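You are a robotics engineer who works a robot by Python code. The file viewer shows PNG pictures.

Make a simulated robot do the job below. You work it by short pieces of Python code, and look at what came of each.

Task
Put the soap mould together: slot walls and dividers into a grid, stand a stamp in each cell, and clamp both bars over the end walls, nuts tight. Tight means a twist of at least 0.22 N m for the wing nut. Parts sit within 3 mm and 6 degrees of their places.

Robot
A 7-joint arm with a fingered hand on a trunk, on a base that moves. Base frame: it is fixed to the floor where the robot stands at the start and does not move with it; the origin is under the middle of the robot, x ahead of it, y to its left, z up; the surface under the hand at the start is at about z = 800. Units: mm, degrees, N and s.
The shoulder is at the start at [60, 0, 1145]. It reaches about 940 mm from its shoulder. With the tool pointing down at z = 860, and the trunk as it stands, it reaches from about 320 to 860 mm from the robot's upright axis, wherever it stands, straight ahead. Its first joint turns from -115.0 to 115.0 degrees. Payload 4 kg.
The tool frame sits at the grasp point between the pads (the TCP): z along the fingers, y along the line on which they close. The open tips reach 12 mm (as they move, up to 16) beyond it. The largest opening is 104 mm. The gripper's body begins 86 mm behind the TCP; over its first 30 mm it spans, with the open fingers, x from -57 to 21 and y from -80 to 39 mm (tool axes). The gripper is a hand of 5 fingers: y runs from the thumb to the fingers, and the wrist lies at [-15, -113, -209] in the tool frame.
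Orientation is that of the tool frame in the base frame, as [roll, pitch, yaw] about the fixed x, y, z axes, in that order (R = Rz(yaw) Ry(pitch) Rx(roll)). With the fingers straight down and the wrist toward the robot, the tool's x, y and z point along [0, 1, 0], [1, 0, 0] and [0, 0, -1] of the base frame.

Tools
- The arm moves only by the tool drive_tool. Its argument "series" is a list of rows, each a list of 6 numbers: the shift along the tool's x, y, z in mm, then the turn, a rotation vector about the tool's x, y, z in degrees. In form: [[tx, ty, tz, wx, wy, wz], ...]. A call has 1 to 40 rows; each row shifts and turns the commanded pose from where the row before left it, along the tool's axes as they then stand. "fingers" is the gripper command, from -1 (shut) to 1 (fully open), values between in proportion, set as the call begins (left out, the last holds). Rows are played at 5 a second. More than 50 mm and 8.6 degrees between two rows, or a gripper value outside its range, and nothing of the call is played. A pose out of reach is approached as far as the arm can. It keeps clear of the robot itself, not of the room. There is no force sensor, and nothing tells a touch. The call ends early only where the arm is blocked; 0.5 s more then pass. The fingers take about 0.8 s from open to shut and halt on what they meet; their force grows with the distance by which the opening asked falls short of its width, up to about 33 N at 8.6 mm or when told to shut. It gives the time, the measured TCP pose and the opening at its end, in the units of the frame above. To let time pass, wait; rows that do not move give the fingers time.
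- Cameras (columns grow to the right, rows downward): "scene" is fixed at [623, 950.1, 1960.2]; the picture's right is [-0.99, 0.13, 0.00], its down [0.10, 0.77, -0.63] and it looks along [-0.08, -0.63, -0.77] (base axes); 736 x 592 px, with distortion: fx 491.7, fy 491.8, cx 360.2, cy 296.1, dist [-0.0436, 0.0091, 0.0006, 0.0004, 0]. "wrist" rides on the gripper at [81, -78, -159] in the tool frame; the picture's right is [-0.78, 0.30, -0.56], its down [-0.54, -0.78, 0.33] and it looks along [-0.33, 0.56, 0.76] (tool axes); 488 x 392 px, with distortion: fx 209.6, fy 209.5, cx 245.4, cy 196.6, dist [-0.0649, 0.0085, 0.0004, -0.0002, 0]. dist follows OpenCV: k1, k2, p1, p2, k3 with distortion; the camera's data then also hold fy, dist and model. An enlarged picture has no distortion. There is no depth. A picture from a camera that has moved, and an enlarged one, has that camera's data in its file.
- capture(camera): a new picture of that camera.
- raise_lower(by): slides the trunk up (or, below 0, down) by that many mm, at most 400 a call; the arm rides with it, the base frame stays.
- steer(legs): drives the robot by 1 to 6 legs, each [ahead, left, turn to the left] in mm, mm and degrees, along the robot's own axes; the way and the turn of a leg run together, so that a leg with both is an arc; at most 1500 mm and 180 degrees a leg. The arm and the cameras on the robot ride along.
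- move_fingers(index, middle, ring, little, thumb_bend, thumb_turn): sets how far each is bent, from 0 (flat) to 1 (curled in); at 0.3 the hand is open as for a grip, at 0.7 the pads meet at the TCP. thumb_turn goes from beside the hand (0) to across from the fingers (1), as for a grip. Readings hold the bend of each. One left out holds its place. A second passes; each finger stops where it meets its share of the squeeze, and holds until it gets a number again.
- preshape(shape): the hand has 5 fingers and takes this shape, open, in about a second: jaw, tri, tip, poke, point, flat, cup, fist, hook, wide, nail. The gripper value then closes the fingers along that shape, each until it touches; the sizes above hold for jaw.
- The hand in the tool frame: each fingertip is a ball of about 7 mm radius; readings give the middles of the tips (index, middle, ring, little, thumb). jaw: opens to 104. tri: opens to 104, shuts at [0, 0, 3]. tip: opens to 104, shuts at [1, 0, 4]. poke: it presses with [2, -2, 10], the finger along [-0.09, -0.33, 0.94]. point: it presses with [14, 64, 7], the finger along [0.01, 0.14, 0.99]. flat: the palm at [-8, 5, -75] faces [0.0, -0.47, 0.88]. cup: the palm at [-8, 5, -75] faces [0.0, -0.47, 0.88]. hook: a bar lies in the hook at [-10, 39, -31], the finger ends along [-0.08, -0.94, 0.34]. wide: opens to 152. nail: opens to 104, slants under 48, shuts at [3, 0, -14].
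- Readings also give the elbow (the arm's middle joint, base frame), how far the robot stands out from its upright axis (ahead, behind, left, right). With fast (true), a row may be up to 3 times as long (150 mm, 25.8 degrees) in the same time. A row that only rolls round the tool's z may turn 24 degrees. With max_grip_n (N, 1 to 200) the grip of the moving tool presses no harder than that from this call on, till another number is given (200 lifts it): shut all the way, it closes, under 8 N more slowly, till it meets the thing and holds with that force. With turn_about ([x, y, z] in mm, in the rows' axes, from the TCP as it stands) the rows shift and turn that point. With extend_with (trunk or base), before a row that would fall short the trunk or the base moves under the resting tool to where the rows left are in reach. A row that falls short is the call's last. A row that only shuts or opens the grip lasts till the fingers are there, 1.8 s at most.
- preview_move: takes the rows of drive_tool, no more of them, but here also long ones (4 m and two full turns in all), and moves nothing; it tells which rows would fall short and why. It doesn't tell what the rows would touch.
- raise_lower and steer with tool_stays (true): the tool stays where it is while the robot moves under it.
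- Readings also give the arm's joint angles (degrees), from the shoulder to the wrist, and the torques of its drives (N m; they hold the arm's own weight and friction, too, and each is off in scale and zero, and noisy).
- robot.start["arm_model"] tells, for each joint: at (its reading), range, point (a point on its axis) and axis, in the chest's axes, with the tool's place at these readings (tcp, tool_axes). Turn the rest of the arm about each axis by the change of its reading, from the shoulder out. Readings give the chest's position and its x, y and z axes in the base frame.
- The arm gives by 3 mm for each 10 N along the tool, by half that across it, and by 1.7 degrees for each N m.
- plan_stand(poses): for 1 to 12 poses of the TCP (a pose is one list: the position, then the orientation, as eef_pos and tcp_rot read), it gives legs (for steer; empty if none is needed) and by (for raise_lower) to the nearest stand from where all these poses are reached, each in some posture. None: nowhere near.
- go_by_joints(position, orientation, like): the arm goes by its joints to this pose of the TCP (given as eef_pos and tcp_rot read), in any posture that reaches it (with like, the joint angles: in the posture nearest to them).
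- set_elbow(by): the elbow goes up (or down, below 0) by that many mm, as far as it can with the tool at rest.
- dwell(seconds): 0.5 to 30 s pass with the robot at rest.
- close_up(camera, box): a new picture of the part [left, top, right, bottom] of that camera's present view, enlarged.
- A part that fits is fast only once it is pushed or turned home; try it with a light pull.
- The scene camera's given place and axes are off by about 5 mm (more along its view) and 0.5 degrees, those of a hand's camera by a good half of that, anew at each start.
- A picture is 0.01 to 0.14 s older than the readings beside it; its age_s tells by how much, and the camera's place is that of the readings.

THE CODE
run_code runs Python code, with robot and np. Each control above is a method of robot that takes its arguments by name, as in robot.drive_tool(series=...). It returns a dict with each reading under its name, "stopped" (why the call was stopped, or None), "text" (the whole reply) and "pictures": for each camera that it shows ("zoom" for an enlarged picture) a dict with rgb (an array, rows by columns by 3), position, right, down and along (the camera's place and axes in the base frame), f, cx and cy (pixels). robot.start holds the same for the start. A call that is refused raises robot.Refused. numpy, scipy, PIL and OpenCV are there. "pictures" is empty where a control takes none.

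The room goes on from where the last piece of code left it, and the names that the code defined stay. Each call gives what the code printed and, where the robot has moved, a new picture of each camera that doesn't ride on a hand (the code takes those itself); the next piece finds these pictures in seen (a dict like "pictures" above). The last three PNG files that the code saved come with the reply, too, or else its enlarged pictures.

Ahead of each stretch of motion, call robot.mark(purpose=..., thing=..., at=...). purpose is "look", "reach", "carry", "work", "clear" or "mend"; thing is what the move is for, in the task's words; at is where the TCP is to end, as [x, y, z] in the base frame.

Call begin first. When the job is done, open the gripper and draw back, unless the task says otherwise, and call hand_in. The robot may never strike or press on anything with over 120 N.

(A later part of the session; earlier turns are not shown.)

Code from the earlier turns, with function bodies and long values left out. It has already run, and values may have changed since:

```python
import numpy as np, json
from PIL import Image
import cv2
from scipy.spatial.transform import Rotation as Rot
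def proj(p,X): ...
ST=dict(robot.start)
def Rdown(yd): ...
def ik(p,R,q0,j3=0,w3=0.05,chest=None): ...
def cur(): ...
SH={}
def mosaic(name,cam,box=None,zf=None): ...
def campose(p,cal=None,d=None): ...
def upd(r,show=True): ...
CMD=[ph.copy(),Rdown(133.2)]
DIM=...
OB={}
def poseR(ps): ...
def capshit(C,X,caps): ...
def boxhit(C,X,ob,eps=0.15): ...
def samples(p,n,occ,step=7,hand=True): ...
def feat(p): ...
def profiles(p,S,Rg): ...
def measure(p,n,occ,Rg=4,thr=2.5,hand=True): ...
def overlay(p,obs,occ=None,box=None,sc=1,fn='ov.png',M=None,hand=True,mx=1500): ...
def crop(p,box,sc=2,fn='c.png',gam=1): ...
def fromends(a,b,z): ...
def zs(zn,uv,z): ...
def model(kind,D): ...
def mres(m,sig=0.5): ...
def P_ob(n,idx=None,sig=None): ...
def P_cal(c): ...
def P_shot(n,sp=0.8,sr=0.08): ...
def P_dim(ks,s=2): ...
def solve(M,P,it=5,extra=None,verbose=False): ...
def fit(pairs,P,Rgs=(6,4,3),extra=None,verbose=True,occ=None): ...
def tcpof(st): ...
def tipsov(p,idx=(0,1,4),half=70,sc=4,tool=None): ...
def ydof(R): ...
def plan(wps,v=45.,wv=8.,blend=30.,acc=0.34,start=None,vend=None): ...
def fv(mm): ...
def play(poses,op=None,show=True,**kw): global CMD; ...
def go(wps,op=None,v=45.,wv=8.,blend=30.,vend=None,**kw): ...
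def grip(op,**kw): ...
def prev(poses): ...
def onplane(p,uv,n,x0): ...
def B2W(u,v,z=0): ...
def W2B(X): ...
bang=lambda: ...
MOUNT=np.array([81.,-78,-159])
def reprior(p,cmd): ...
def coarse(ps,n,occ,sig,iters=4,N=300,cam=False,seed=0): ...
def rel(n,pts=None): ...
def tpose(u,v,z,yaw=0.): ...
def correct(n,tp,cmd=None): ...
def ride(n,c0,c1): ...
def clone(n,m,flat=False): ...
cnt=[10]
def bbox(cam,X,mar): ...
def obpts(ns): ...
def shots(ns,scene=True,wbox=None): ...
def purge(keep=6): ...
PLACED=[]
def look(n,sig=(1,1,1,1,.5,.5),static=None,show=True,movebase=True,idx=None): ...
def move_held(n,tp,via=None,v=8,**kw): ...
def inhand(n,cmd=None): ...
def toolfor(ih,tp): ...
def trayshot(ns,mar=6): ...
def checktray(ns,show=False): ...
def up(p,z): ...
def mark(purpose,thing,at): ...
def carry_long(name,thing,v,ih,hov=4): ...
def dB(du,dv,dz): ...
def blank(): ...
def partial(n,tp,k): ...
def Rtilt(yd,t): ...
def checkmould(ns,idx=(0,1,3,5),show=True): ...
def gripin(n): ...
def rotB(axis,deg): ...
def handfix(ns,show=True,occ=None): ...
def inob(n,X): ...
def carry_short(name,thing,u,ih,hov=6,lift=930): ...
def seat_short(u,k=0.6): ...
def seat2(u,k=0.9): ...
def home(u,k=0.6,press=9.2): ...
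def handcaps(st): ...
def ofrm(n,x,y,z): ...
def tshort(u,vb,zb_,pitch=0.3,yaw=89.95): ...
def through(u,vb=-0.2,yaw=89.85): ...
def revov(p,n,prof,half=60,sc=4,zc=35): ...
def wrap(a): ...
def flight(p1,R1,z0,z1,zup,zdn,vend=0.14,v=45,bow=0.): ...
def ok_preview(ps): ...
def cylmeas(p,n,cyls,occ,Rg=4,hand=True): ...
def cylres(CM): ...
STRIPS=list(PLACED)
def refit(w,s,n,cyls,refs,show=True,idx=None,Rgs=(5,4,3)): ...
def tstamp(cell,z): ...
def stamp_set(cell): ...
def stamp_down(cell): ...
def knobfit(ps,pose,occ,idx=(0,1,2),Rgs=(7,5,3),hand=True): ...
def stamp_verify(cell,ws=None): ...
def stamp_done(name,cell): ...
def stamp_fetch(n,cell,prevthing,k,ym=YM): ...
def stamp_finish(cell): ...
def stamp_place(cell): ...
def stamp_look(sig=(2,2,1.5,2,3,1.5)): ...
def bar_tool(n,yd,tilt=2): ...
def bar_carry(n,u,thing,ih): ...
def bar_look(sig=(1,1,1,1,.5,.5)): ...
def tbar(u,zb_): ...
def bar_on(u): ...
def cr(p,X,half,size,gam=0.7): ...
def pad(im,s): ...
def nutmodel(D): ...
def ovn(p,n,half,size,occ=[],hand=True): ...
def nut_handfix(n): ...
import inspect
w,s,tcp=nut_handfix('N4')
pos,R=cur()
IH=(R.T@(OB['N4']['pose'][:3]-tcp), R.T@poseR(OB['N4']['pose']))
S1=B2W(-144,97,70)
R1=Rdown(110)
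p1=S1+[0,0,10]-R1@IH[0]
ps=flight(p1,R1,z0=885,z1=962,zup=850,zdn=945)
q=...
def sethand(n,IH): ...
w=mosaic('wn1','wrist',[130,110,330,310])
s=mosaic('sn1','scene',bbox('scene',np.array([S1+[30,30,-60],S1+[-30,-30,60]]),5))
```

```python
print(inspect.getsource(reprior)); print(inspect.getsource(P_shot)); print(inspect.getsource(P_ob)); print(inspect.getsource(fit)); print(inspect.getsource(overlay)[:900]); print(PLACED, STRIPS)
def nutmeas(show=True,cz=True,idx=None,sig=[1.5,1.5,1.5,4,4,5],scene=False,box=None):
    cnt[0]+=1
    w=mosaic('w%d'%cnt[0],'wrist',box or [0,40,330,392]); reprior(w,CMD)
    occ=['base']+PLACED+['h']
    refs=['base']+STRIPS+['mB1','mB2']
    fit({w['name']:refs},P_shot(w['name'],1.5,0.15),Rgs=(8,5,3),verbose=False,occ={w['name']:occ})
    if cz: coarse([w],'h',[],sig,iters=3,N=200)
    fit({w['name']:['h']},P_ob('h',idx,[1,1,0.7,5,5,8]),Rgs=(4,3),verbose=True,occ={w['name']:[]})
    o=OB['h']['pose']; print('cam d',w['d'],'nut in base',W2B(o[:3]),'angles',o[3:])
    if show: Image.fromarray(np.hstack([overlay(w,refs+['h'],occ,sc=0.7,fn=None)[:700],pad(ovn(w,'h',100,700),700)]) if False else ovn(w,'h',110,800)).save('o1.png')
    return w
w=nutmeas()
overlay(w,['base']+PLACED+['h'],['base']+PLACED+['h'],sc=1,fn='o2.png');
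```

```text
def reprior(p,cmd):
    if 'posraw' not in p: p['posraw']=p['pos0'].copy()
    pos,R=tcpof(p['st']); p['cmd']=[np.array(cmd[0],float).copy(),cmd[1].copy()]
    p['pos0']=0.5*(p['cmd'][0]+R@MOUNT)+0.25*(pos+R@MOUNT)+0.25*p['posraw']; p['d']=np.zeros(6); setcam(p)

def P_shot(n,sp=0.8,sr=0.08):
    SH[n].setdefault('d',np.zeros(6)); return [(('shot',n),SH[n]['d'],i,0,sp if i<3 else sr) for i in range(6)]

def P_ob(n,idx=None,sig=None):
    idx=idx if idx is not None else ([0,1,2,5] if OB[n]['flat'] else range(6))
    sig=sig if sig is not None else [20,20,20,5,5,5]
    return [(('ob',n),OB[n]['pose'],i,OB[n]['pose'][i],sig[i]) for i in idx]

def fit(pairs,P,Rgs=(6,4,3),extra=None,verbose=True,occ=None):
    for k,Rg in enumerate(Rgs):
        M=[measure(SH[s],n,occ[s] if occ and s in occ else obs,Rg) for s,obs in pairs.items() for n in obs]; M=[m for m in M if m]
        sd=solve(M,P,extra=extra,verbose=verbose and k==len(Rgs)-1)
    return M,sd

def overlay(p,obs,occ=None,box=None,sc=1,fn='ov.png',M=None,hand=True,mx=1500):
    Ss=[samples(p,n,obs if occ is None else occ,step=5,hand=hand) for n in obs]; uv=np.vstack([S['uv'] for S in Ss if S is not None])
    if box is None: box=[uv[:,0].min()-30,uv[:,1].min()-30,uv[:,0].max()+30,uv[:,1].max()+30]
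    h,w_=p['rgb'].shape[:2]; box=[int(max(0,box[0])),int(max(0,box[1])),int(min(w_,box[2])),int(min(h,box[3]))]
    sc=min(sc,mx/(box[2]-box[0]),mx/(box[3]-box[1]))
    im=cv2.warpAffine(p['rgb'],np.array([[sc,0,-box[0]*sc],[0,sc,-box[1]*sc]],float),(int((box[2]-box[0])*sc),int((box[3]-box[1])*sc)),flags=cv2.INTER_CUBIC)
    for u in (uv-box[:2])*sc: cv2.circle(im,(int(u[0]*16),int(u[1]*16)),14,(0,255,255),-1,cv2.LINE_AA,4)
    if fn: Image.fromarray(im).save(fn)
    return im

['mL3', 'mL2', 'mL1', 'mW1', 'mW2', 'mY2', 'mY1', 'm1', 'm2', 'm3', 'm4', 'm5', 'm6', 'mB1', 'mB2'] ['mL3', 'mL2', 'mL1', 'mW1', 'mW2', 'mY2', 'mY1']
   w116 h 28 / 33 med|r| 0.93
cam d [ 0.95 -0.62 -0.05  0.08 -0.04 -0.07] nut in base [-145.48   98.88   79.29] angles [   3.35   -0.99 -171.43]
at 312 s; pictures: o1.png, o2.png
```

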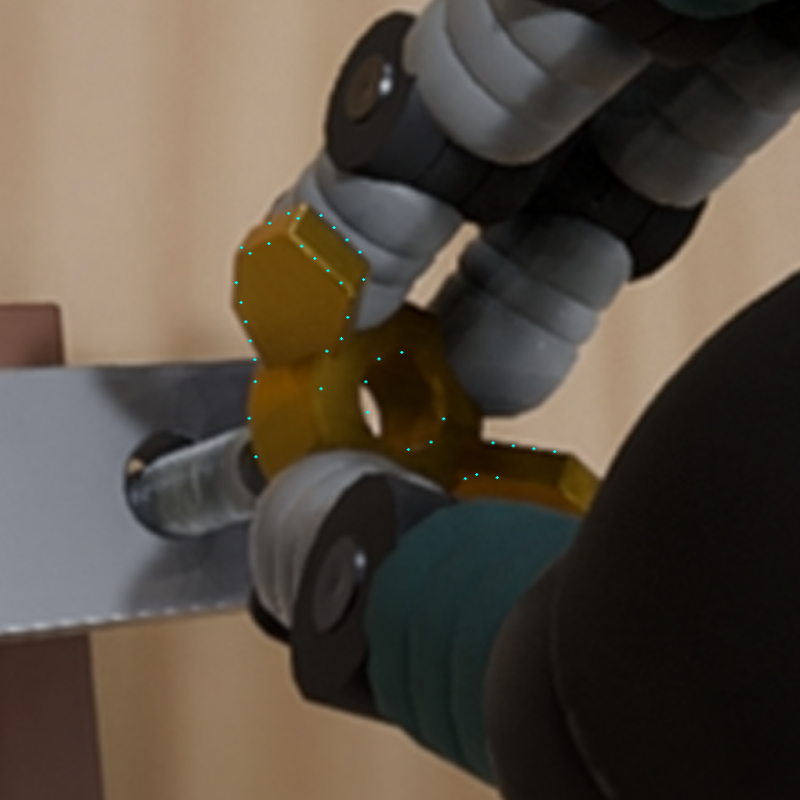

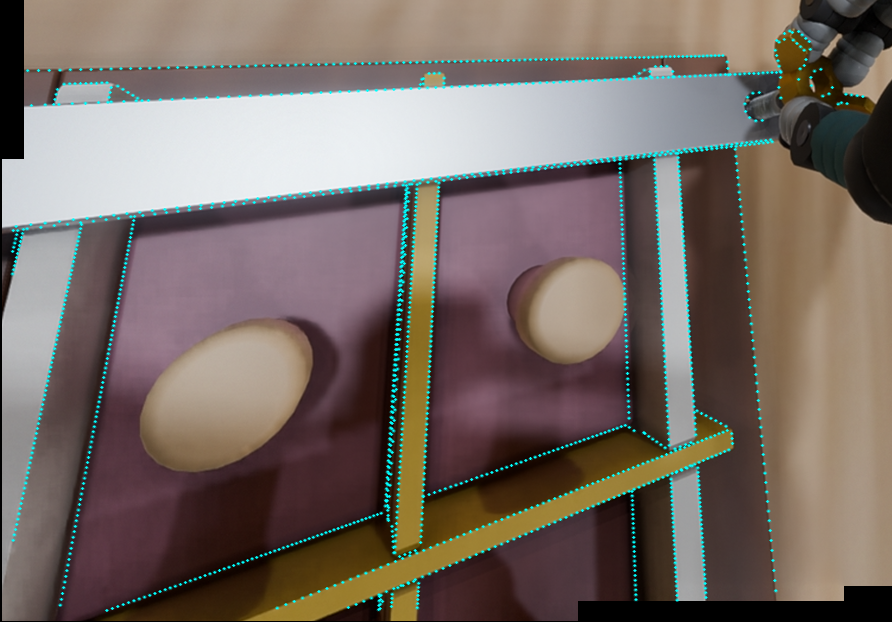

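```python
def studov(w,im_half=110,size=800,uv=(-144,97),n='h'):
    u0=proj(w,ofrm(n,0,0,4))[0]; box=[int(u0[0]-im_half),int(u0[1]-im_half),int(u0[0]+im_half),int(u0[1]+im_half)]; sc=size/(2*im_half)
    im=overlay(w,[n],[],box=box,sc=sc,fn=None)
    b0=np.maximum(box[:2],0); a=np.linspace(0,2*np.pi,24,endpoint=False)
    for z,r_ in((70,3.1),(62,4),(54.2,4)):
        X=np.array([B2W(uv[0]+r_*np.cos(t),uv[1]+r_*np.sin(t),z) for t in a])
        for u in (proj(w,X)-b0)*sc: cv2.circle(im,(int(u[0]*16),int(u[1]*16)),14,(255,0,0),-1,cv2.LINE_AA,4)
    return pad(im[:size,:size],size)
Image.fromarray(studov(w)).save('o2.png')
def shift(d,n=3,**kw):
    c0=[CMD[0].copy(),CMD[1].copy()]; d=np.array(d,float)
    s_=(1-np.cos(np.pi*np.arange(1,n+1)/n))/2
    r=play([(c0[0]+d*k,c0[1]) for k in s_],**kw); ride('h',c0,CMD); return r
d=B2W(-144,97,72)-OB['h']['pose'][:3]; print(d)
r=shift(d*[.9,.9,1],4)
w=nutmeas(show=False,sig=[.7,.7,.7,2,2,2]); Image.fromarray(studov(w)).save('o1.png')
```

```text
[-0.04 -2.39 -7.29]
t 313.2 pos [652.0, 164.2, 913.6] rot [179.8, -0.2, -159.7] yd 110.3 open 7.2 stopped None 
 q [16.7, 86.2, 76.2, 45.8, -40.1, 79.7, -88.3] tau [0.1, -18.98, 3.91, -2.16, 0.61, -0.09, -0.01] 
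 tips [[8.5, 11.4, 3.9], [-8.8, 11.9, 3.9], [-25.4, -4.0, -65.4], [-36.7, -5.8, -70.0], [0.7, -11.5, 2.5]] bend [0.66, 0.67, 1.0, 1.0, 0.67, 1.0]
 cmd [649.07 163.2  914.06] meas-cmd [ 2.93  1.   -0.46] rot err [0.12 0.26 0.3 ]
   w117 h 35 / 35 med|r| 0.46
cam d [ 0.41 -1.2   0.24  0.08 -0.12 -0.06] nut in base [-143.46   97.34   70.68] angles [   2.03    1.13 -174.27]
at 313 s; pictures: scene, o2.png, o1.png
```

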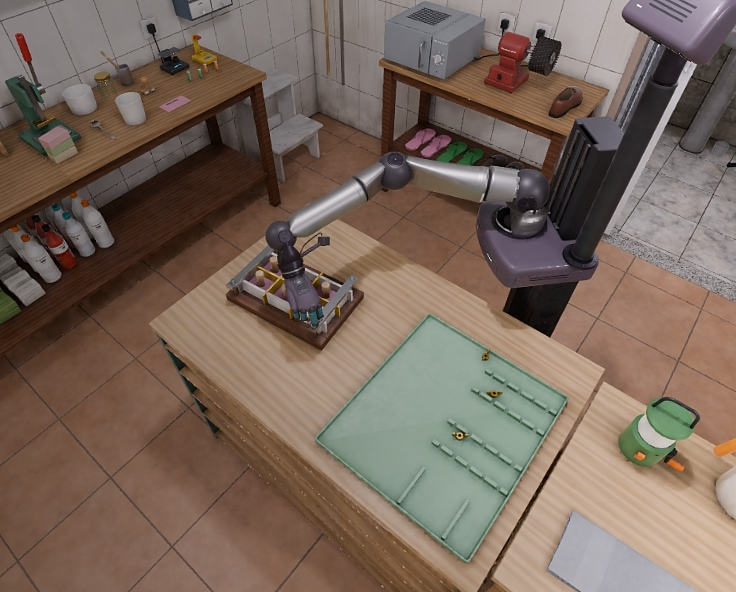

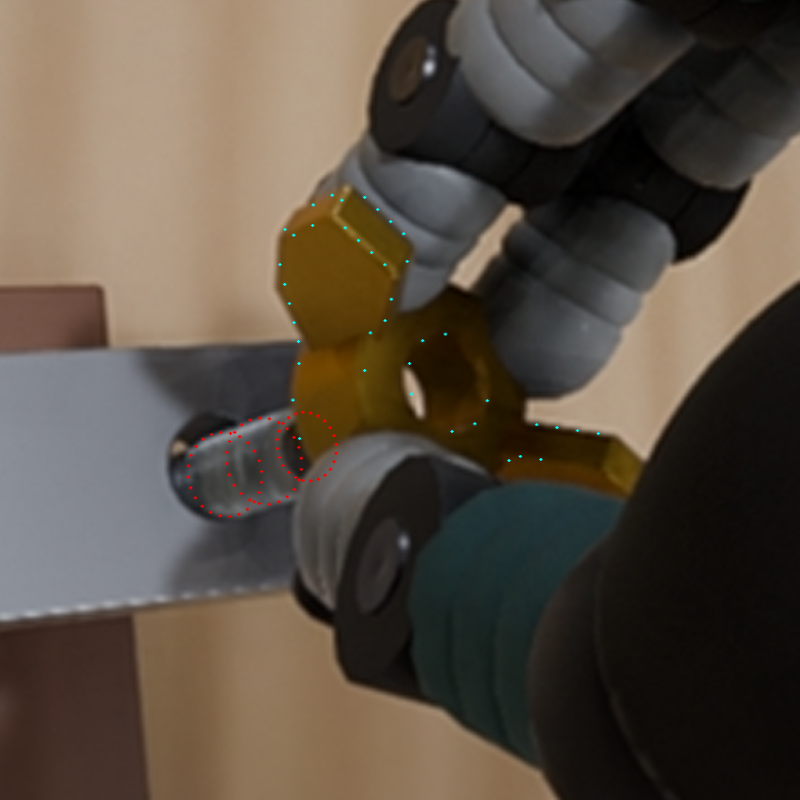

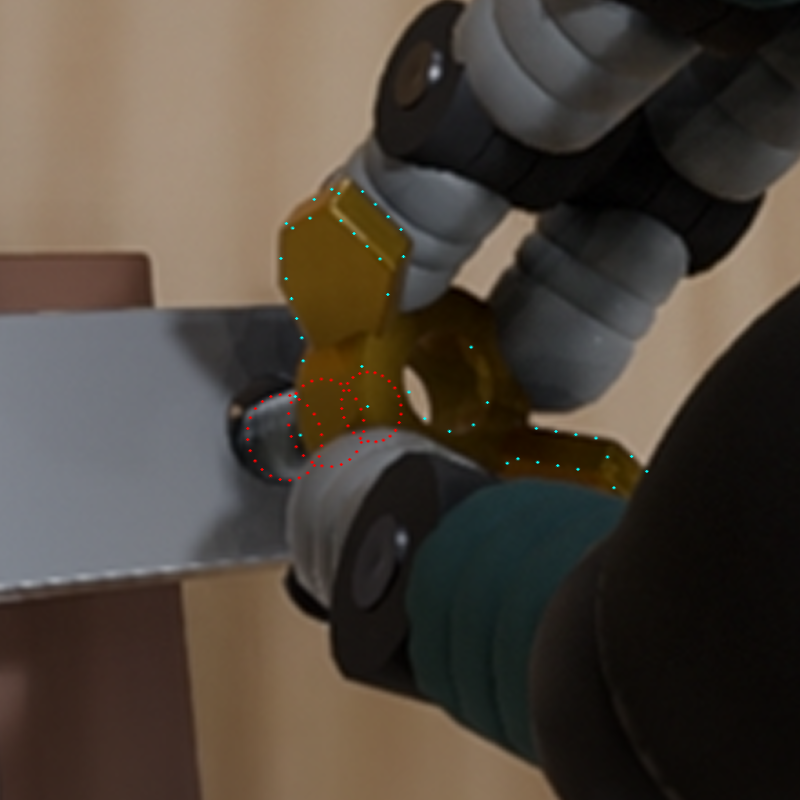

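```python
def handcrop(w,c=(-0.02,0.04),half=75,size=600):
    u=np.array([w['cx']+c[0]*w['f'],w['cy']+c[1]*w['f']]); sc=size/(2*half)
    return cv2.warpAffine(w['rgb'],np.array([[sc,0,-(u[0]-half)*sc],[0,sc,-(u[1]-half)*sc]],float),(size,size),flags=cv2.INTER_CUBIC)
u=proj(w,ofrm('h',0,0,10))[0]; HC=((u[0]-w['cx'])/w['f'],(u[1]-w['cy'])/w['f']); print(HC)
a=handcrop(SH['w116'],HC); b=handcrop(SH['w117'],HC); c=handcrop(SH['w115'],HC)
g=lambda x:np.clip(x.astype(float)*1.7,0,255).astype(np.uint8)
dd=np.dstack([g(a).mean(2),g(b).mean(2),g(b).mean(2)]).astype(np.uint8)
Image.fromarray(np.vstack([np.hstack([g(c),g(a)]),np.hstack([g(b),dd])])).save('o1.png')
for n_ in('w116','w117'):
    p=SH[n_]; R,C=campose(p); pos,Rt=tcpof(p['st']); print(n_,'tcp by camera',C-Rt@MOUNT,'cmd',p['cmd'][0],'read',pos)
```

```text
(np.float64(-0.02209393321397348), np.float64(0.19406959870051765))
w116 tcp by camera [647.68 169.07 923.86] cmd [649.1  165.35 921.35] read [648.2 167.7 922.3]
w117 tcp by camera [648.24 166.59 915.79] cmd [649.07 163.2  914.06] read [652.  164.2 913.6]
at 313 s; pictures: o1.png
```

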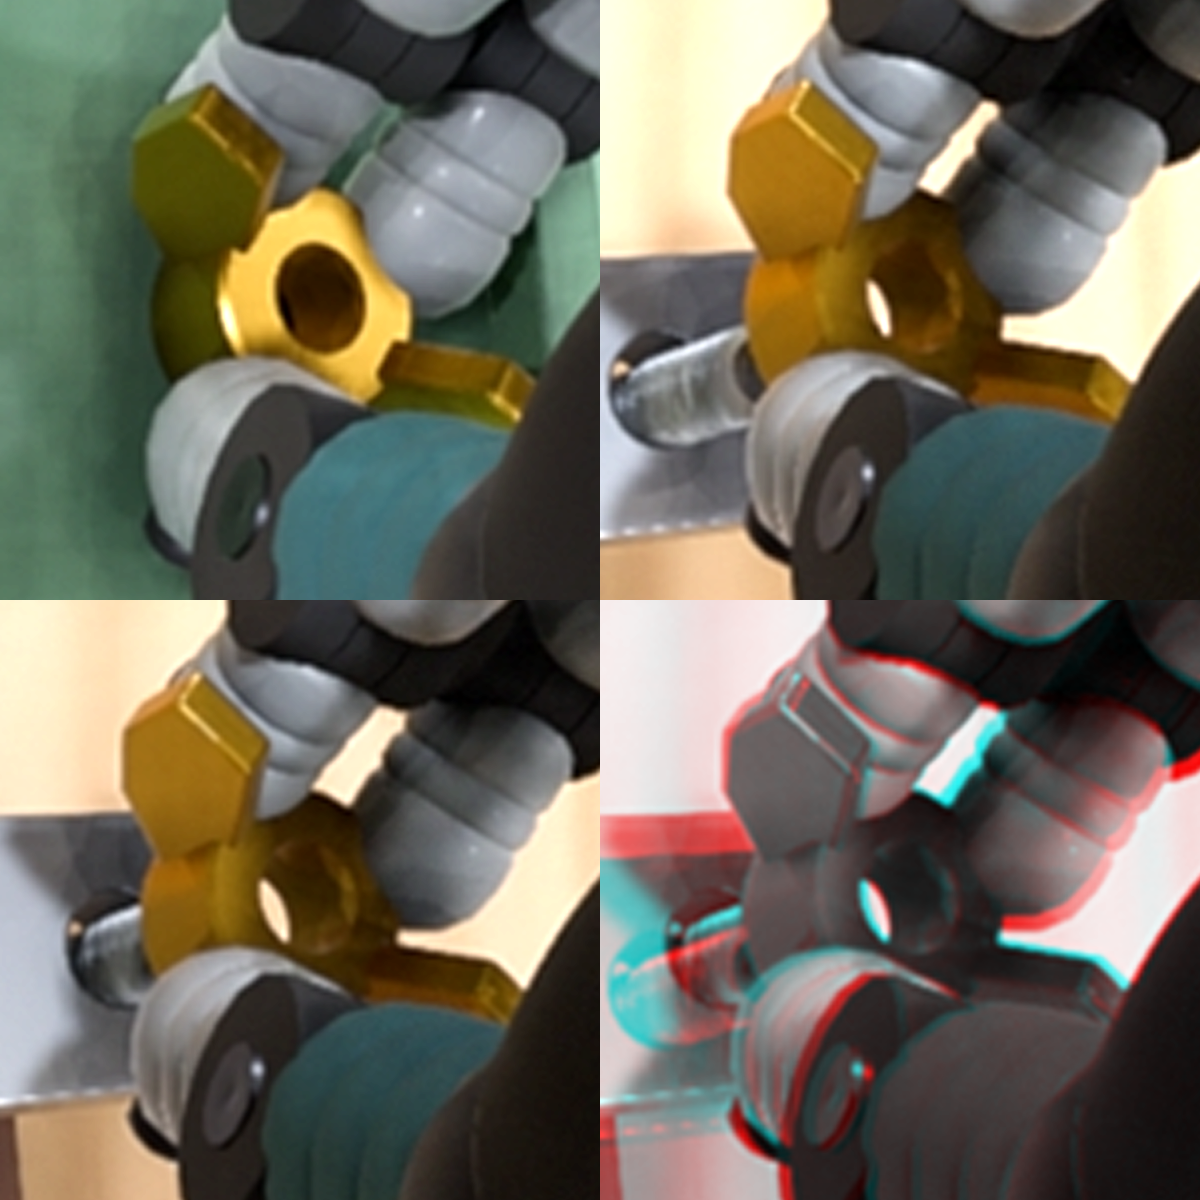

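```python
d=B2W(-144,97,66.7)-OB['h']['pose'][:3]; print(d)
r=shift(d*[.7,.7,1],3)
w=nutmeas(show=False,sig=[.7,.7,2,2,2,2]); 
def tcpcam(p):
    R,C=campose(p); pos,Rt=tcpof(p['st']); return C-Rt@MOUNT
print('tcp by cam',tcpcam(w),tcpcam(w)-CMD[0])
Image.fromarray(np.hstack([studov(w,size=600),g(handcrop(w,HC))])).save('o1.png')
```

```text
[-0.63  0.08 -3.98]
t 314.2 pos [649.8, 164.2, 911.7] rot [179.8, -0.2, -159.8] yd 110.2 open 7.2 stopped None 
 q [16.8, 86.5, 76.0, 46.1, -40.1, 79.3, -88.4] tau [-0.22, -18.79, 3.86, -2.08, 0.58, 0.06, 0.0] 
 tips [[8.5, 11.4, 3.9], [-8.8, 11.9, 3.9], [-25.4, -4.0, -65.4], [-36.7, -5.8, -70.0], [-0.2, -11.3, 2.9]] bend [0.66, 0.67, 1.0, 1.0, 0.67, 1.0]
 cmd [648.63 163.25 910.08] meas-cmd [1.17 0.95 1.62] rot err [0.12 0.26 0.2 ]
   w118 h 33 / 33 med|r| 0.50
cam d [ 0.32 -0.57  0.58  0.04 -0.04  0.09] nut in base [-143.92   97.19   66.65] angles [   2.24    1.63 -172.61]
tcp by cam [647.61 166.44 911.91] [-1.01  3.18  1.82]
at 314 s; pictures: scene, o1.png
```

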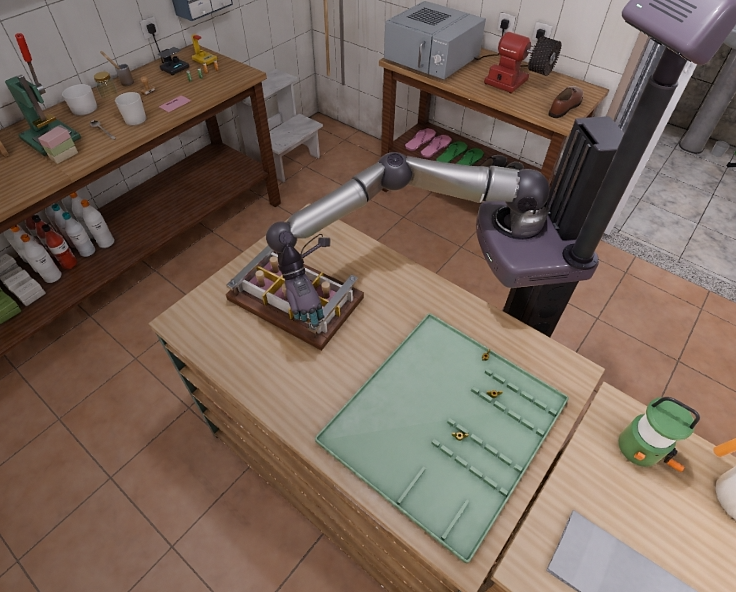

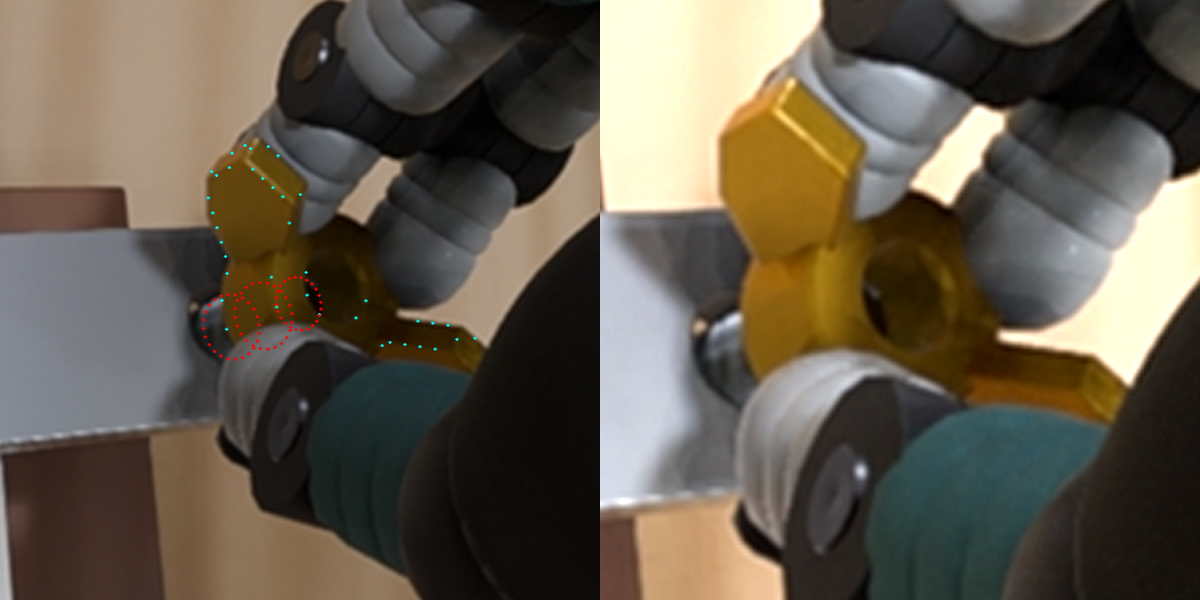

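```python
r=shift([0,0,-4],3)
w=nutmeas(show=False,sig=[.5,.5,2,2,2,2]); print('tcp by cam',tcpcam(w),tcpcam(w)-CMD[0])
Image.fromarray(np.hstack([studov(w,size=600),g(handcrop(w,HC))])).save('o1.png')
```

```text
t 315.2 pos [650.1, 164.0, 907.5] rot [179.8, -0.2, -159.8] yd 110.2 open 7.2 stopped None 
 q [16.7, 86.9, 75.8, 45.8, -40.2, 79.1, -88.7] tau [-0.32, -19.04, 3.86, -2.01, 0.59, -0.1, -0.01] 
 tips [[8.5, 11.4, 3.9], [-8.8, 11.9, 3.9], [-25.4, -4.0, -65.4], [-36.7, -5.8, -70.0], [-1.2, -12.6, 3.5]] bend [0.67, 0.67, 1.0, 1.0, 0.67, 1.0]
 cmd [648.63 163.25 906.08] meas-cmd [1.47 0.75 1.42] rot err [0.12 0.26 0.2 ]
   w119 h 31 / 32 med|r| 0.31
cam d [ 0.31 -0.87  0.87  0.09 -0.03  0.03] nut in base [-143.02   98.19   62.02] angles [   2.75    2.88 -172.74]
tcp by cam [648.11 166.29 907.56] [-0.51  3.03  1.47]
at 315 s; pictures: scene, o1.png
```

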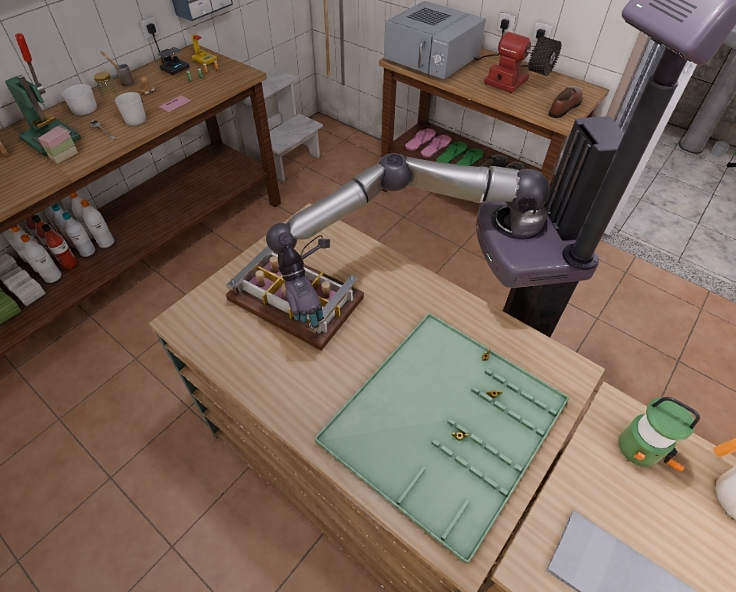

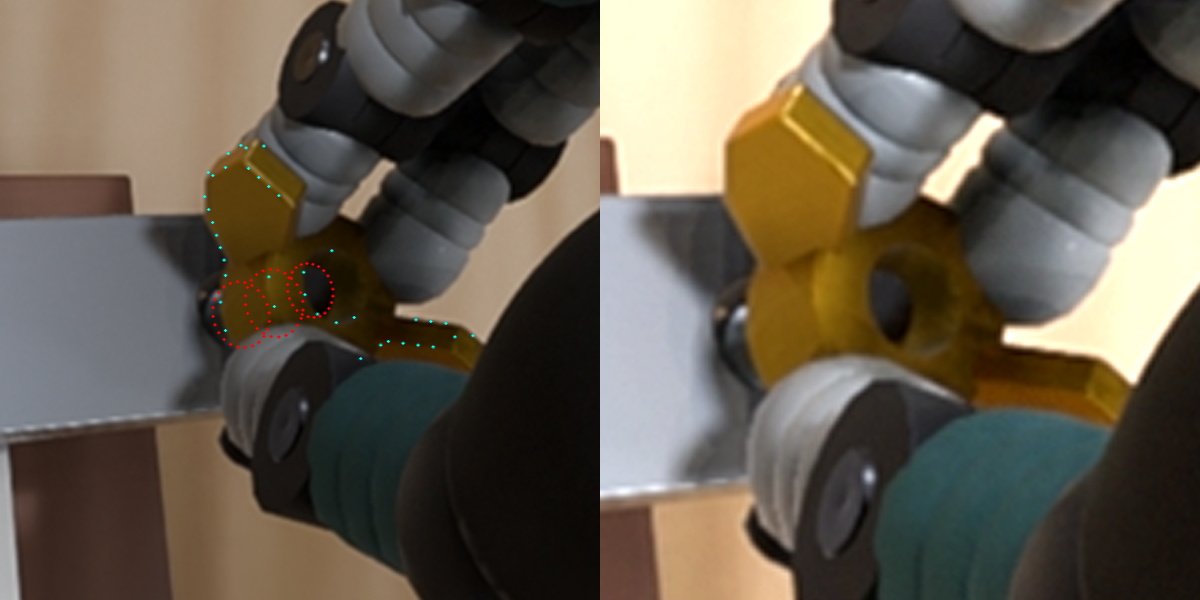

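```python
r=shift([-0.3,-0.1,-4],3)
OB['h']['pose'][:3]=B2W(-144,97,58.5)
w=nutmeas(show=False,sig=[.5,.5,2,2,2,2]); print('tcp by cam',tcpcam(w),tcpcam(w)-CMD[0])
Image.fromarray(np.hstack([studov(w,size=600),g(handcrop(w,HC))])).save('o1.png')
```

```text
t 316.3 pos [648.4, 163.9, 903.4] rot [179.8, -0.2, -159.8] yd 110.2 open 7.2 stopped None 
 q [16.8, 87.1, 75.7, 46.1, -40.2, 78.7, -88.8] tau [0.17, -18.79, 3.65, -1.33, 0.57, 0.08, 0.01] 
 tips [[7.8, 9.5, 4.1], [-8.8, 11.9, 3.9], [-25.4, -4.0, -65.4], [-36.7, -5.8, -70.0], [-1.2, -12.6, 3.5]] bend [0.67, 0.66, 1.0, 1.0, 0.67, 1.0]
 cmd [648.33 163.15 902.08] meas-cmd [0.07 0.75 1.32] rot err [0.12 0.26 0.2 ]
   w120 h 31 / 31 med|r| 0.57
cam d [ 0.63 -0.4   0.62  0.09 -0.06 -0.03] nut in base [-144.75   96.53   59.9 ] angles [  -0.48   -1.11 -170.63]
tcp by cam [647.22 166.27 903.89] [-1.11  3.12  1.81]
at 316 s; pictures: scene, o1.png
```

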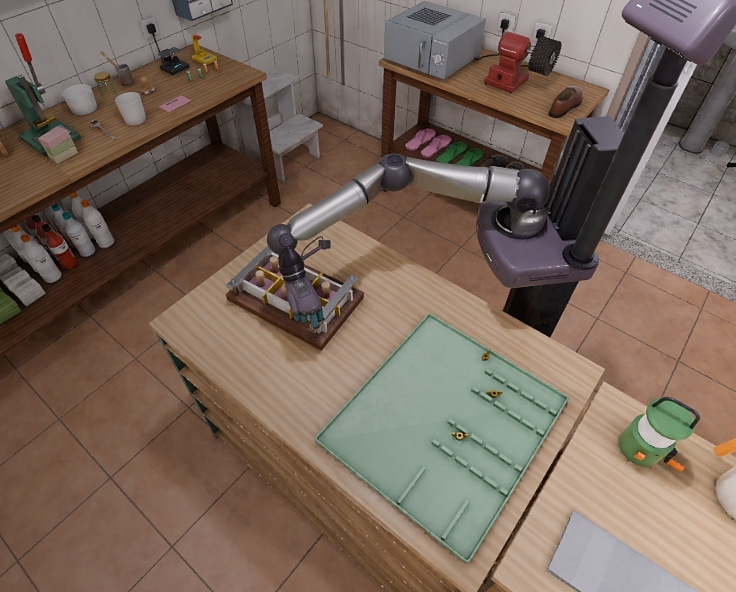

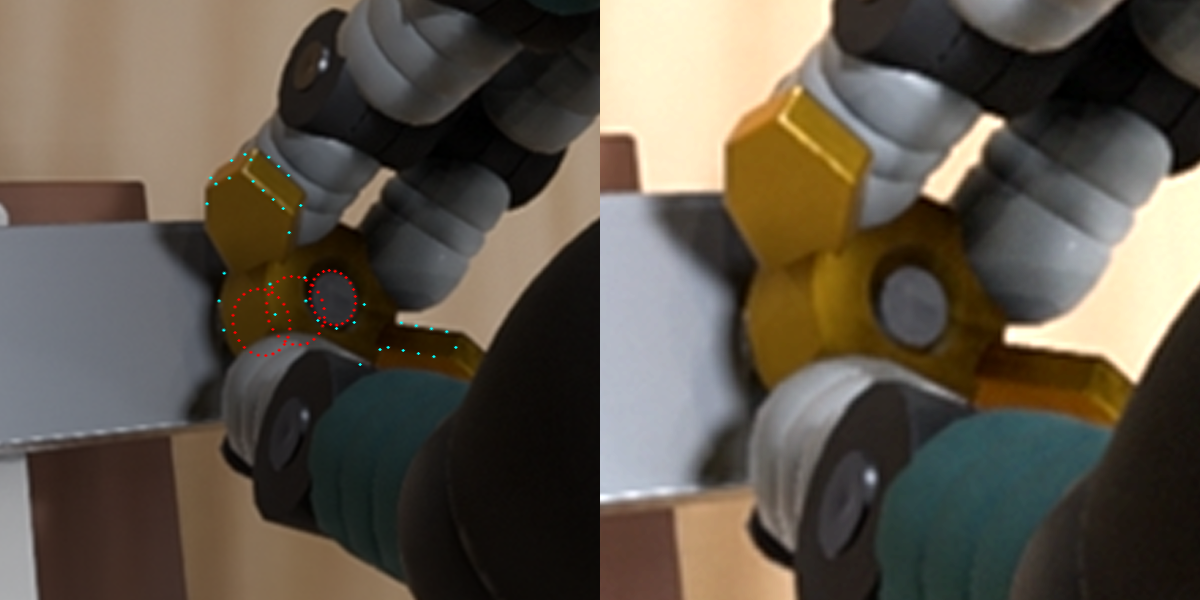

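```python
r=shift([0.2,-0.3,-3],3)
OB['h']['pose'][:3]=B2W(-144,97,56.5); OB['h']['pose'][3:5]=[1.5,1]
w=nutmeas(show=False,sig=[.5,.5,2,1,1,2]); print('tcp by cam',tcpcam(w),tcpcam(w)-CMD[0])
Image.fromarray(np.hstack([studov(w,size=600),g(handcrop(w,HC))])).save('o1.png')
```

```text
t 317.1 pos [648.7, 164.6, 901.3] rot [179.7, -0.1, -159.8] yd 110.2 open 7.2 stopped None 
 q [16.8, 87.3, 75.6, 46.0, -40.2, 78.6, -88.9] tau [-0.34, -17.5, 2.97, -1.63, 0.35, 0.49, 0.0] 
 tips [[7.8, 9.5, 4.1], [-8.8, 11.9, 3.9], [-25.4, -4.0, -65.4], [-36.7, -5.8, -70.0], [-1.2, -12.6, 3.5]] bend [0.67, 0.66, 1.0, 1.0, 0.67, 1.0]
 cmd [648.53 162.85 899.08] meas-cmd [0.17 1.75 2.22] rot err [0.25 0.2  0.2 ]
   w121 h 28 / 29 med|r| 0.35
cam d [ 1.47 -1.4  -0.31  0.13 -0.13 -0.01] nut in base [-143.94   97.34   57.95] angles [   0.72   -0.73 -170.82]
tcp by cam [647.33 166.48 902.63] [-1.2   3.63  3.55]
at 317 s; pictures: scene, o1.png
```

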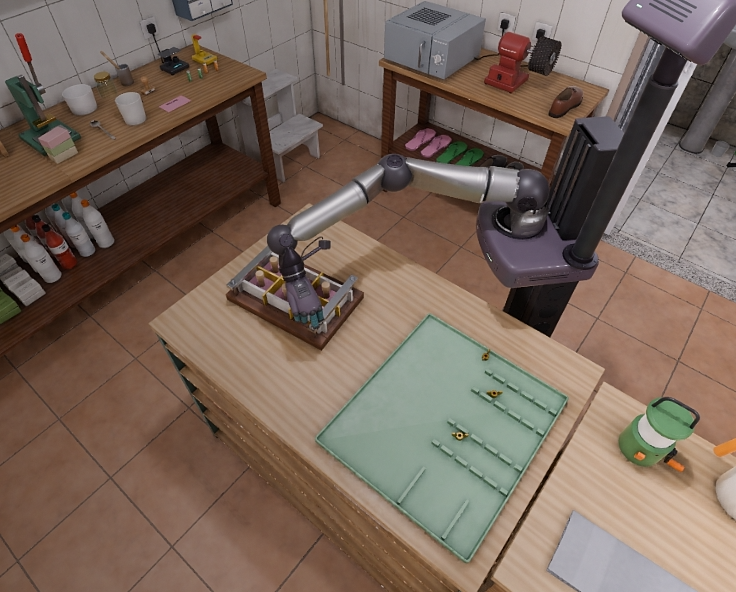

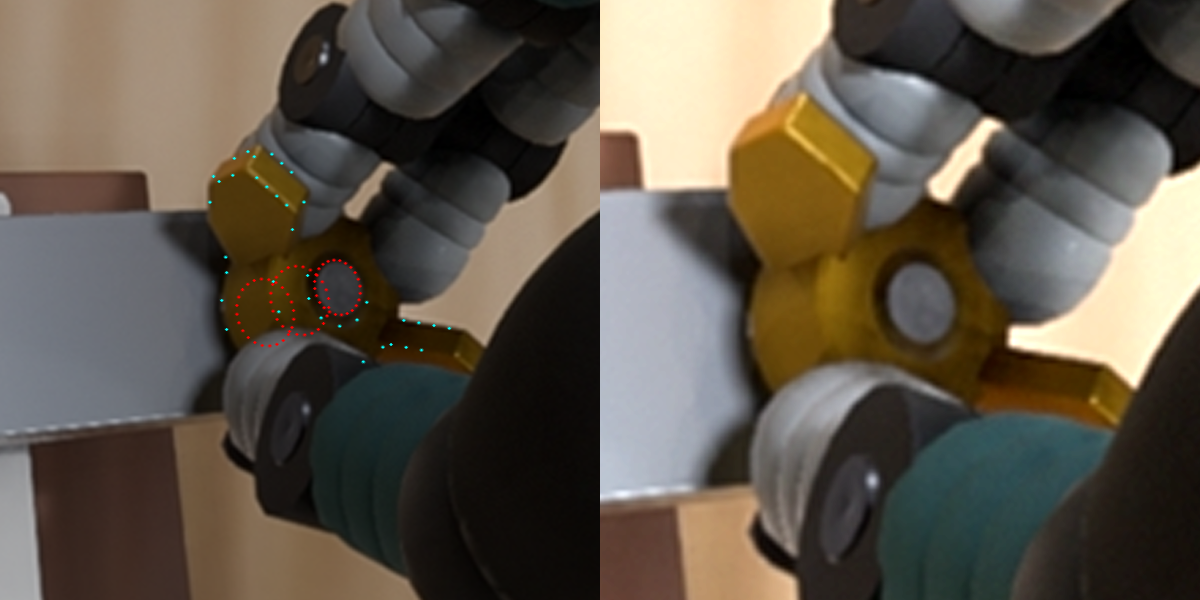

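```python
def rolls(deg,step=20,acc=0.34):
    L=abs(deg)/step; n=1
    while True:
        k=np.arange(n); sp=np.minimum(1,np.minimum((k+1)*acc,(n-k)*acc))
        if sp.sum()>=L-1e-9: break
        n+=1
    return sp/sp.sum()*deg
print(rolls(180).round(1))
print(robot.preview_move(series=[[0,0,0,0,0,float(a)] for a in rolls(200)])['text'][:900])
for i in range(4):
    r=robot.capture(camera='wrist'); print(r.get('t'),r.get('joint torques'),r.get('eef_pos'),r.get('tcp_rot'))
print(r['text'])
```

```text
[ 6.8 13.5 19.9 19.9 19.9 19.9 19.9 19.9 19.9 13.5  6.8]
every row is in reach
fingertips at the last pose, as now bent (base frame): [[657.0, 154.0, 896.0], [640.0, 152.0, 896.0], [624.0, 168.0, 966.0], [612.0, 170.0, 970.0], [648.0, 176.0, 897.0]]
None None None None
None None None None
None None None None
None None None None
taken
at 317 s; pictures: scene
```

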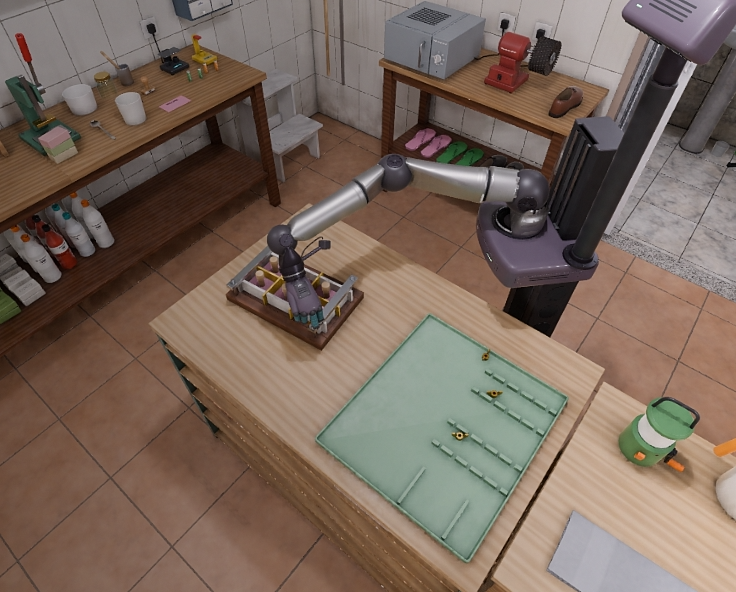

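```python
def twist(deg,step=12,about=(-0.5,0.7,0),dz=0,acc=0.34,**kw):
    """roll about the tool's z through a point; positive = clockwise from above"""
    global CMD
    a=rolls(deg,step,acc); ab=np.array(about,float)
    rows=[[0,0,float(dz*x/deg),0,0,float(x)] for x in a]
    if 'op' in kw: kw['fingers']=fv(kw.pop('op'))
    if np.abs(ab).max()>0: kw['turn_about']=[float(x) for x in ab]
    r=robot.drive_tool(series=rows,**kw)
    p,R=CMD; R2=R@Rot.from_euler('z',deg,degrees=True).as_matrix(); CMD=[p+R@ab-R2@ab+R[:,2]*dz,R2]; upd(r)
    p,R=cur(); print(' cmd',CMD[0],'meas-cmd',p-CMD[0],'rot err',np.degrees(Rot.from_matrix(R@CMD[1].T).as_rotvec()))
    if r.get('stopped'): print(r['text'])
    return r
mark('work','first wing nut',CMD[0])
r=twist(180,12)
OB['h']['pose'][:3]=B2W(-144,97,57.3); OB['h']['pose'][3:5]=0; OB['h']['pose'][5]-=180
w=mosaic('wt1','wrist'); reprior(w,CMD)
s=mosaic('st1','scene',bbox('scene',np.array([S1+[30,30,-60],S1+[-30,-30,60]]),5))
Image.fromarray(np.hstack([studov(w,size=600),g(handcrop(w,HC)),ovn(s,'h',100,600)])).save('o1.png')
Image.fromarray(w['rgb']).resize((900,int(900*w['rgb'].shape[0]/w['rgb'].shape[1]))).save('o2.png')
```

```text
t 321.1 pos [648.7, 167.5, 900.2] rot [180.0, -0.3, 20.3] yd -69.7 open 6.8 stopped None 
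 q [-43.1, 66.1, -33.1, 63.1, -7.8, 59.5, 101.2] tau [1.54, -16.67, -3.44, -4.17, -0.56, 0.98, 0.02] 
 tips [[9.0, 8.1, 3.5], [-9.1, 10.7, 2.8], [-25.4, -4.0, -65.4], [-36.7, -5.8, -70.0], [0.0, -12.5, 2.6]] bend [0.69, 0.68, 1.0, 1.0, 0.67, 1.0]
 cmd [648.99 164.51 899.08] meas-cmd [-0.29  2.99  1.12] rot err [ 0.1  -0.28  0.3 ]
at 321 s; pictures: scene, o1.png, o2.png
```

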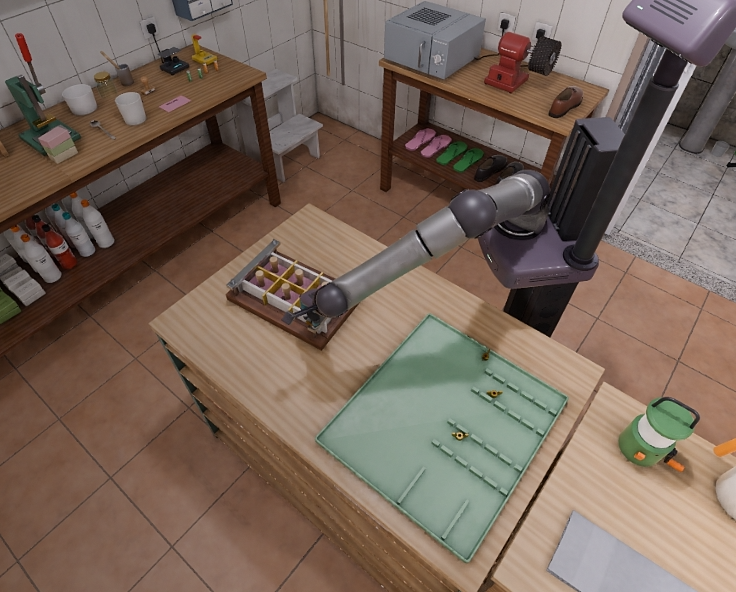

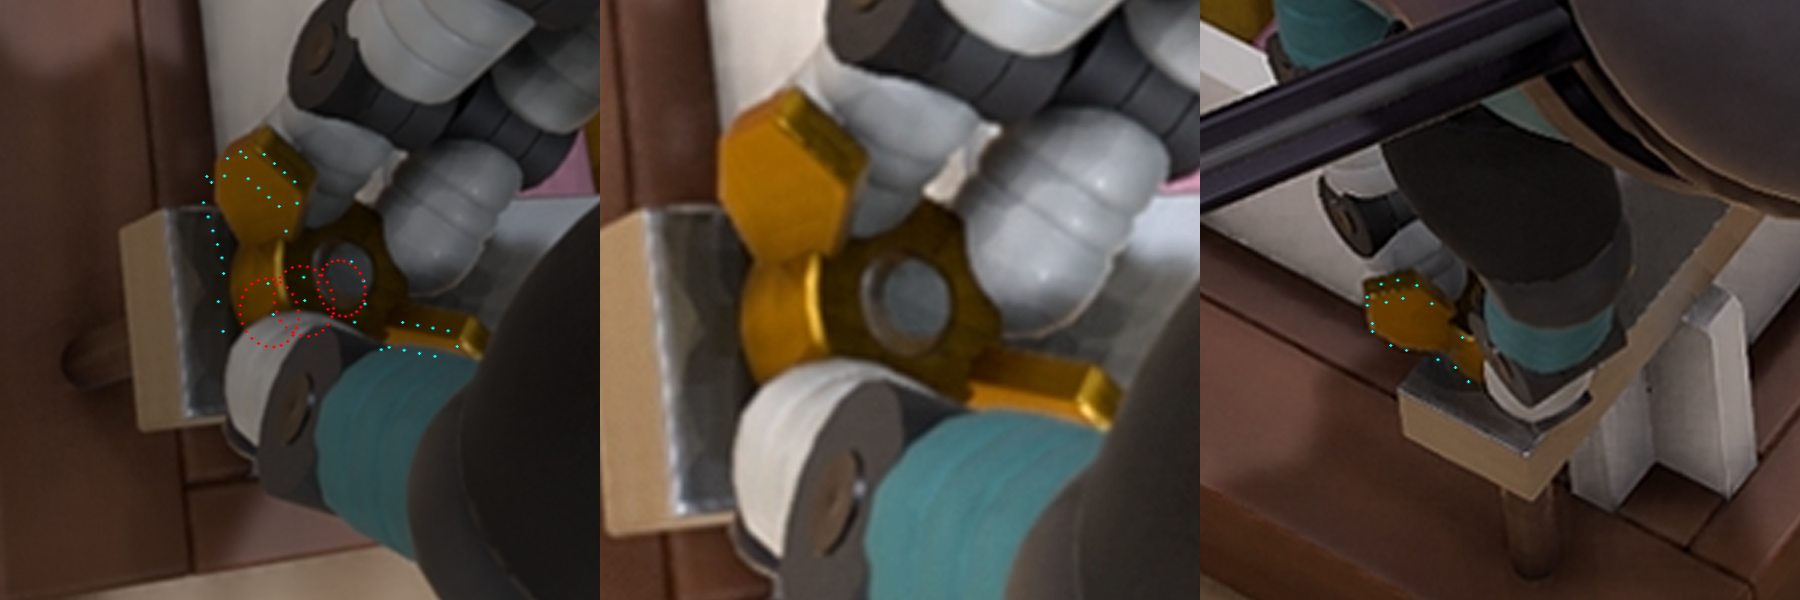

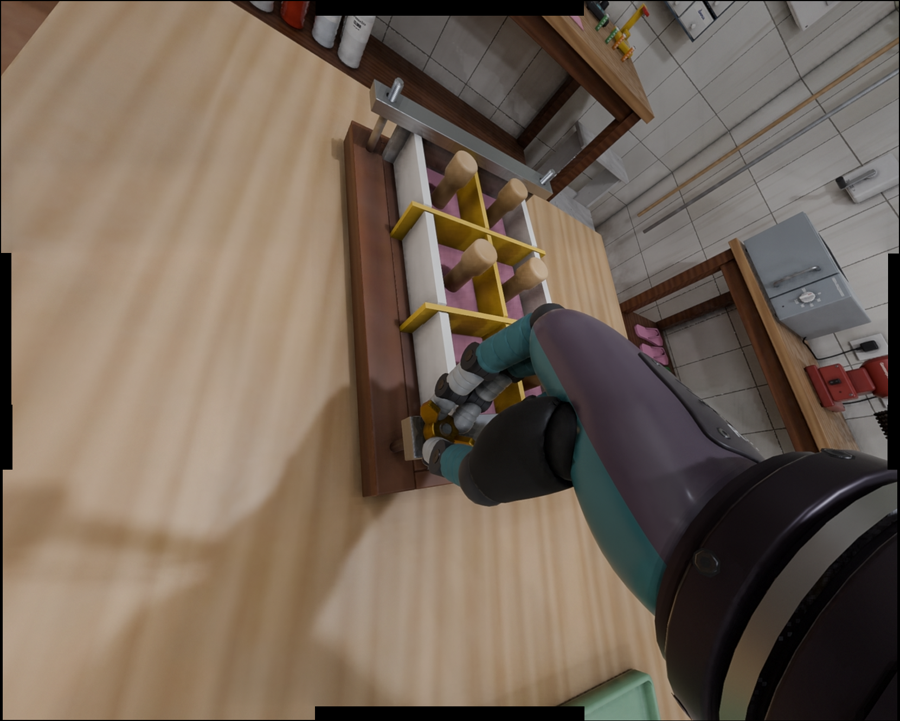

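```python
def mouldshift():
    cnt[0]+=1; X=np.array([B2W(a*165,b*120,z) for a in(-1,1) for b in(-1,1) for z in(-30,70)])
    s=mosaic('s%d'%cnt[0],'scene',bbox('scene',X,4)); clone('base','tb'); 
    M,sd=fit({s['name']:['tb']},P_ob('tb',[0,1,5]),Rgs=(6,4,3),verbose=False,occ={s['name']:['tb']+PLACED})
    print('mould shift',(OB['tb']['pose']-OB['base']['pose'])[[0,1,5]],len(M[0]['ids']),np.median(np.abs(mres(M[0])))); return s
s=mouldshift()
def studmeas(uv,n='h',yawsig=6,zs=1.5,box=None,show=True):
    """nut on a stud: camera from the mould, then nut height and yaw"""
    cnt[0]+=1
    w=mosaic('w%d'%cnt[0],'wrist',box or [60,40,330,340]); reprior(w,CMD)
    occ=['base']+PLACED+[n]; refs=['base']+STRIPS+['mB1','mB2']
    M,sd=fit({w['name']:refs},P_shot(w['name'],1.5,0.15),Rgs=(10,6,4,3),verbose=False,occ={w['name']:occ})
    o=OB[n]['pose']; o[:2]=B2W(uv[0],uv[1],57)[:2]; o[3:5]=0
    coarse([w],n,[],[.3,.3,zs,0,0,yawsig],iters=3,N=150)
    z=o[2]; o[:2]=B2W(uv[0],uv[1],57)[:2]
    M2,sd=fit({w['name']:[n]},P_ob(n,[0,1,2,5],[.25,.25,3,5,5,8]),Rgs=(4,3),verbose=False,occ={w['name']:[]})
    print('cam d',w['d'],'refs',sum(len(m['ids']) for m in M),'| nut',W2B(o[:3]),'yaw %.1f'%o[5],'rel hand %.1f'%((o[5]-ydof(CMD[1])-90+90)%180-90),len(M2[0]['ids']),round(float(np.median(np.abs(mres(M2[0])))),2),'tcpcam-cmd',tcpcam(w)-CMD[0])
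    if show: Image.fromarray(np.hstack([studov(w,size=600,uv=uv,n=n),g(handcrop(w,HC))])).save('o1.png')
    return w
w=studmeas((-144,97))
```

```text
mould shift [ 0.02 -0.05 -0.01] 408 0.19189177797921808
cam d [-0.81  0.99 -1.29  0.13 -0.01  0.05] refs 936 | nut [-143.85   96.98   58.07] yaw -352.3 rel hand -12.3 29 1.22 tcpcam-cmd [1.4  1.77 1.97]
at 321 s; pictures: o1.png
```

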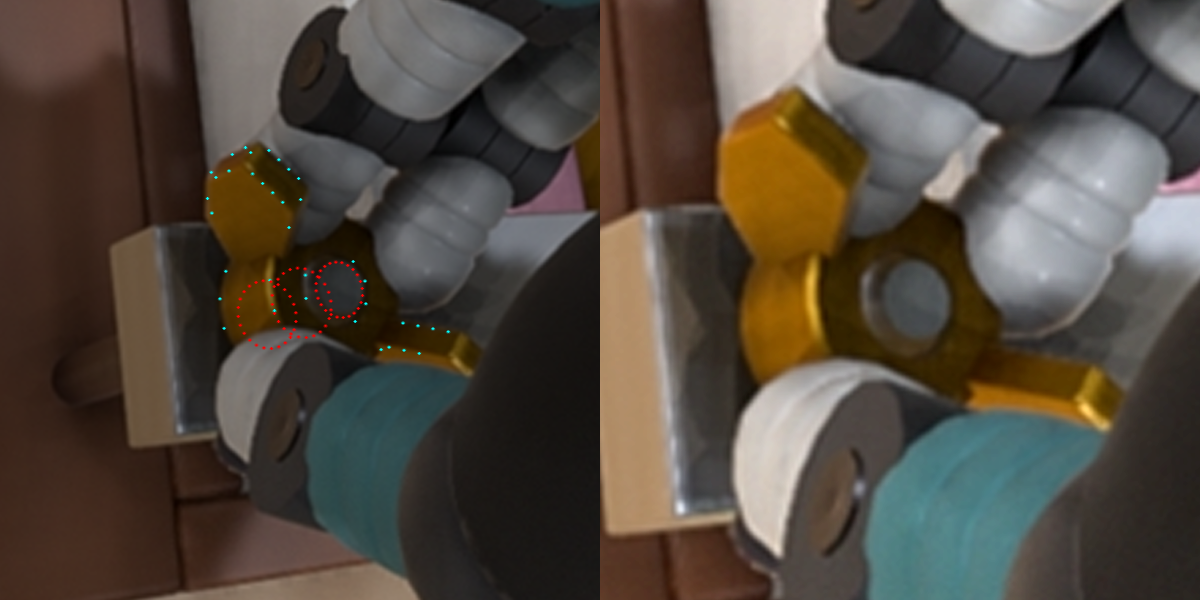

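```python
S1=B2W(-144,97,70)
s=mosaic('st2','scene',bbox('scene',np.array([S1+[40,40,-70],S1+[-40,-40,30]]),5))
for z0 in (56.5,57.5):
  for y0 in (0,4,8):
    o=OB['h']['pose']; o[:3]=B2W(-144,97,z0); o[3:]=[0,0,y0]
    M2,sd=fit({w['name']:['h']},P_ob('h',[0,1,2,5],[.25,.25,3,5,5,8]),Rgs=(4,3,2),verbose=False,occ={w['name']:[]})
    print(z0,y0,W2B(o[:3]),o[5],len(M2[0]['ids']),round(float(np.median(np.abs(mres(M2[0])))),2))
o[:3]=B2W(-144,97,57.3); o[3:]=[0,0,4]
a=ovn(s,'h',50,700,hand=False); b=ovn(w,'h',75,700,hand=False)
Image.fromarray(np.hstack([g(a),g(b)])).save('o1.png')
print({k:v for k,v in DIM.items() if 'nut' in str(k) or 'bar' in str(k)})
```

```text
56.5 0 [-144.17   96.9    57.62] 5.450845894261215 24 0.98
56.5 4 [-143.87   96.98   58.19] 8.009616966647148 29 0.76
56.5 8 [-143.85   96.98   58.17] 8.03664300318787 30 0.79
57.5 0 [-143.96   96.95   57.91] -0.4562145704780892 17 1.22
57.5 4 [-143.84   96.99   58.18] 8.0534758238048 31 0.64
57.5 8 [-143.84   96.99   58.17] 8.079430108722121 31 0.63
{}
at 321 s; pictures: o1.png
```

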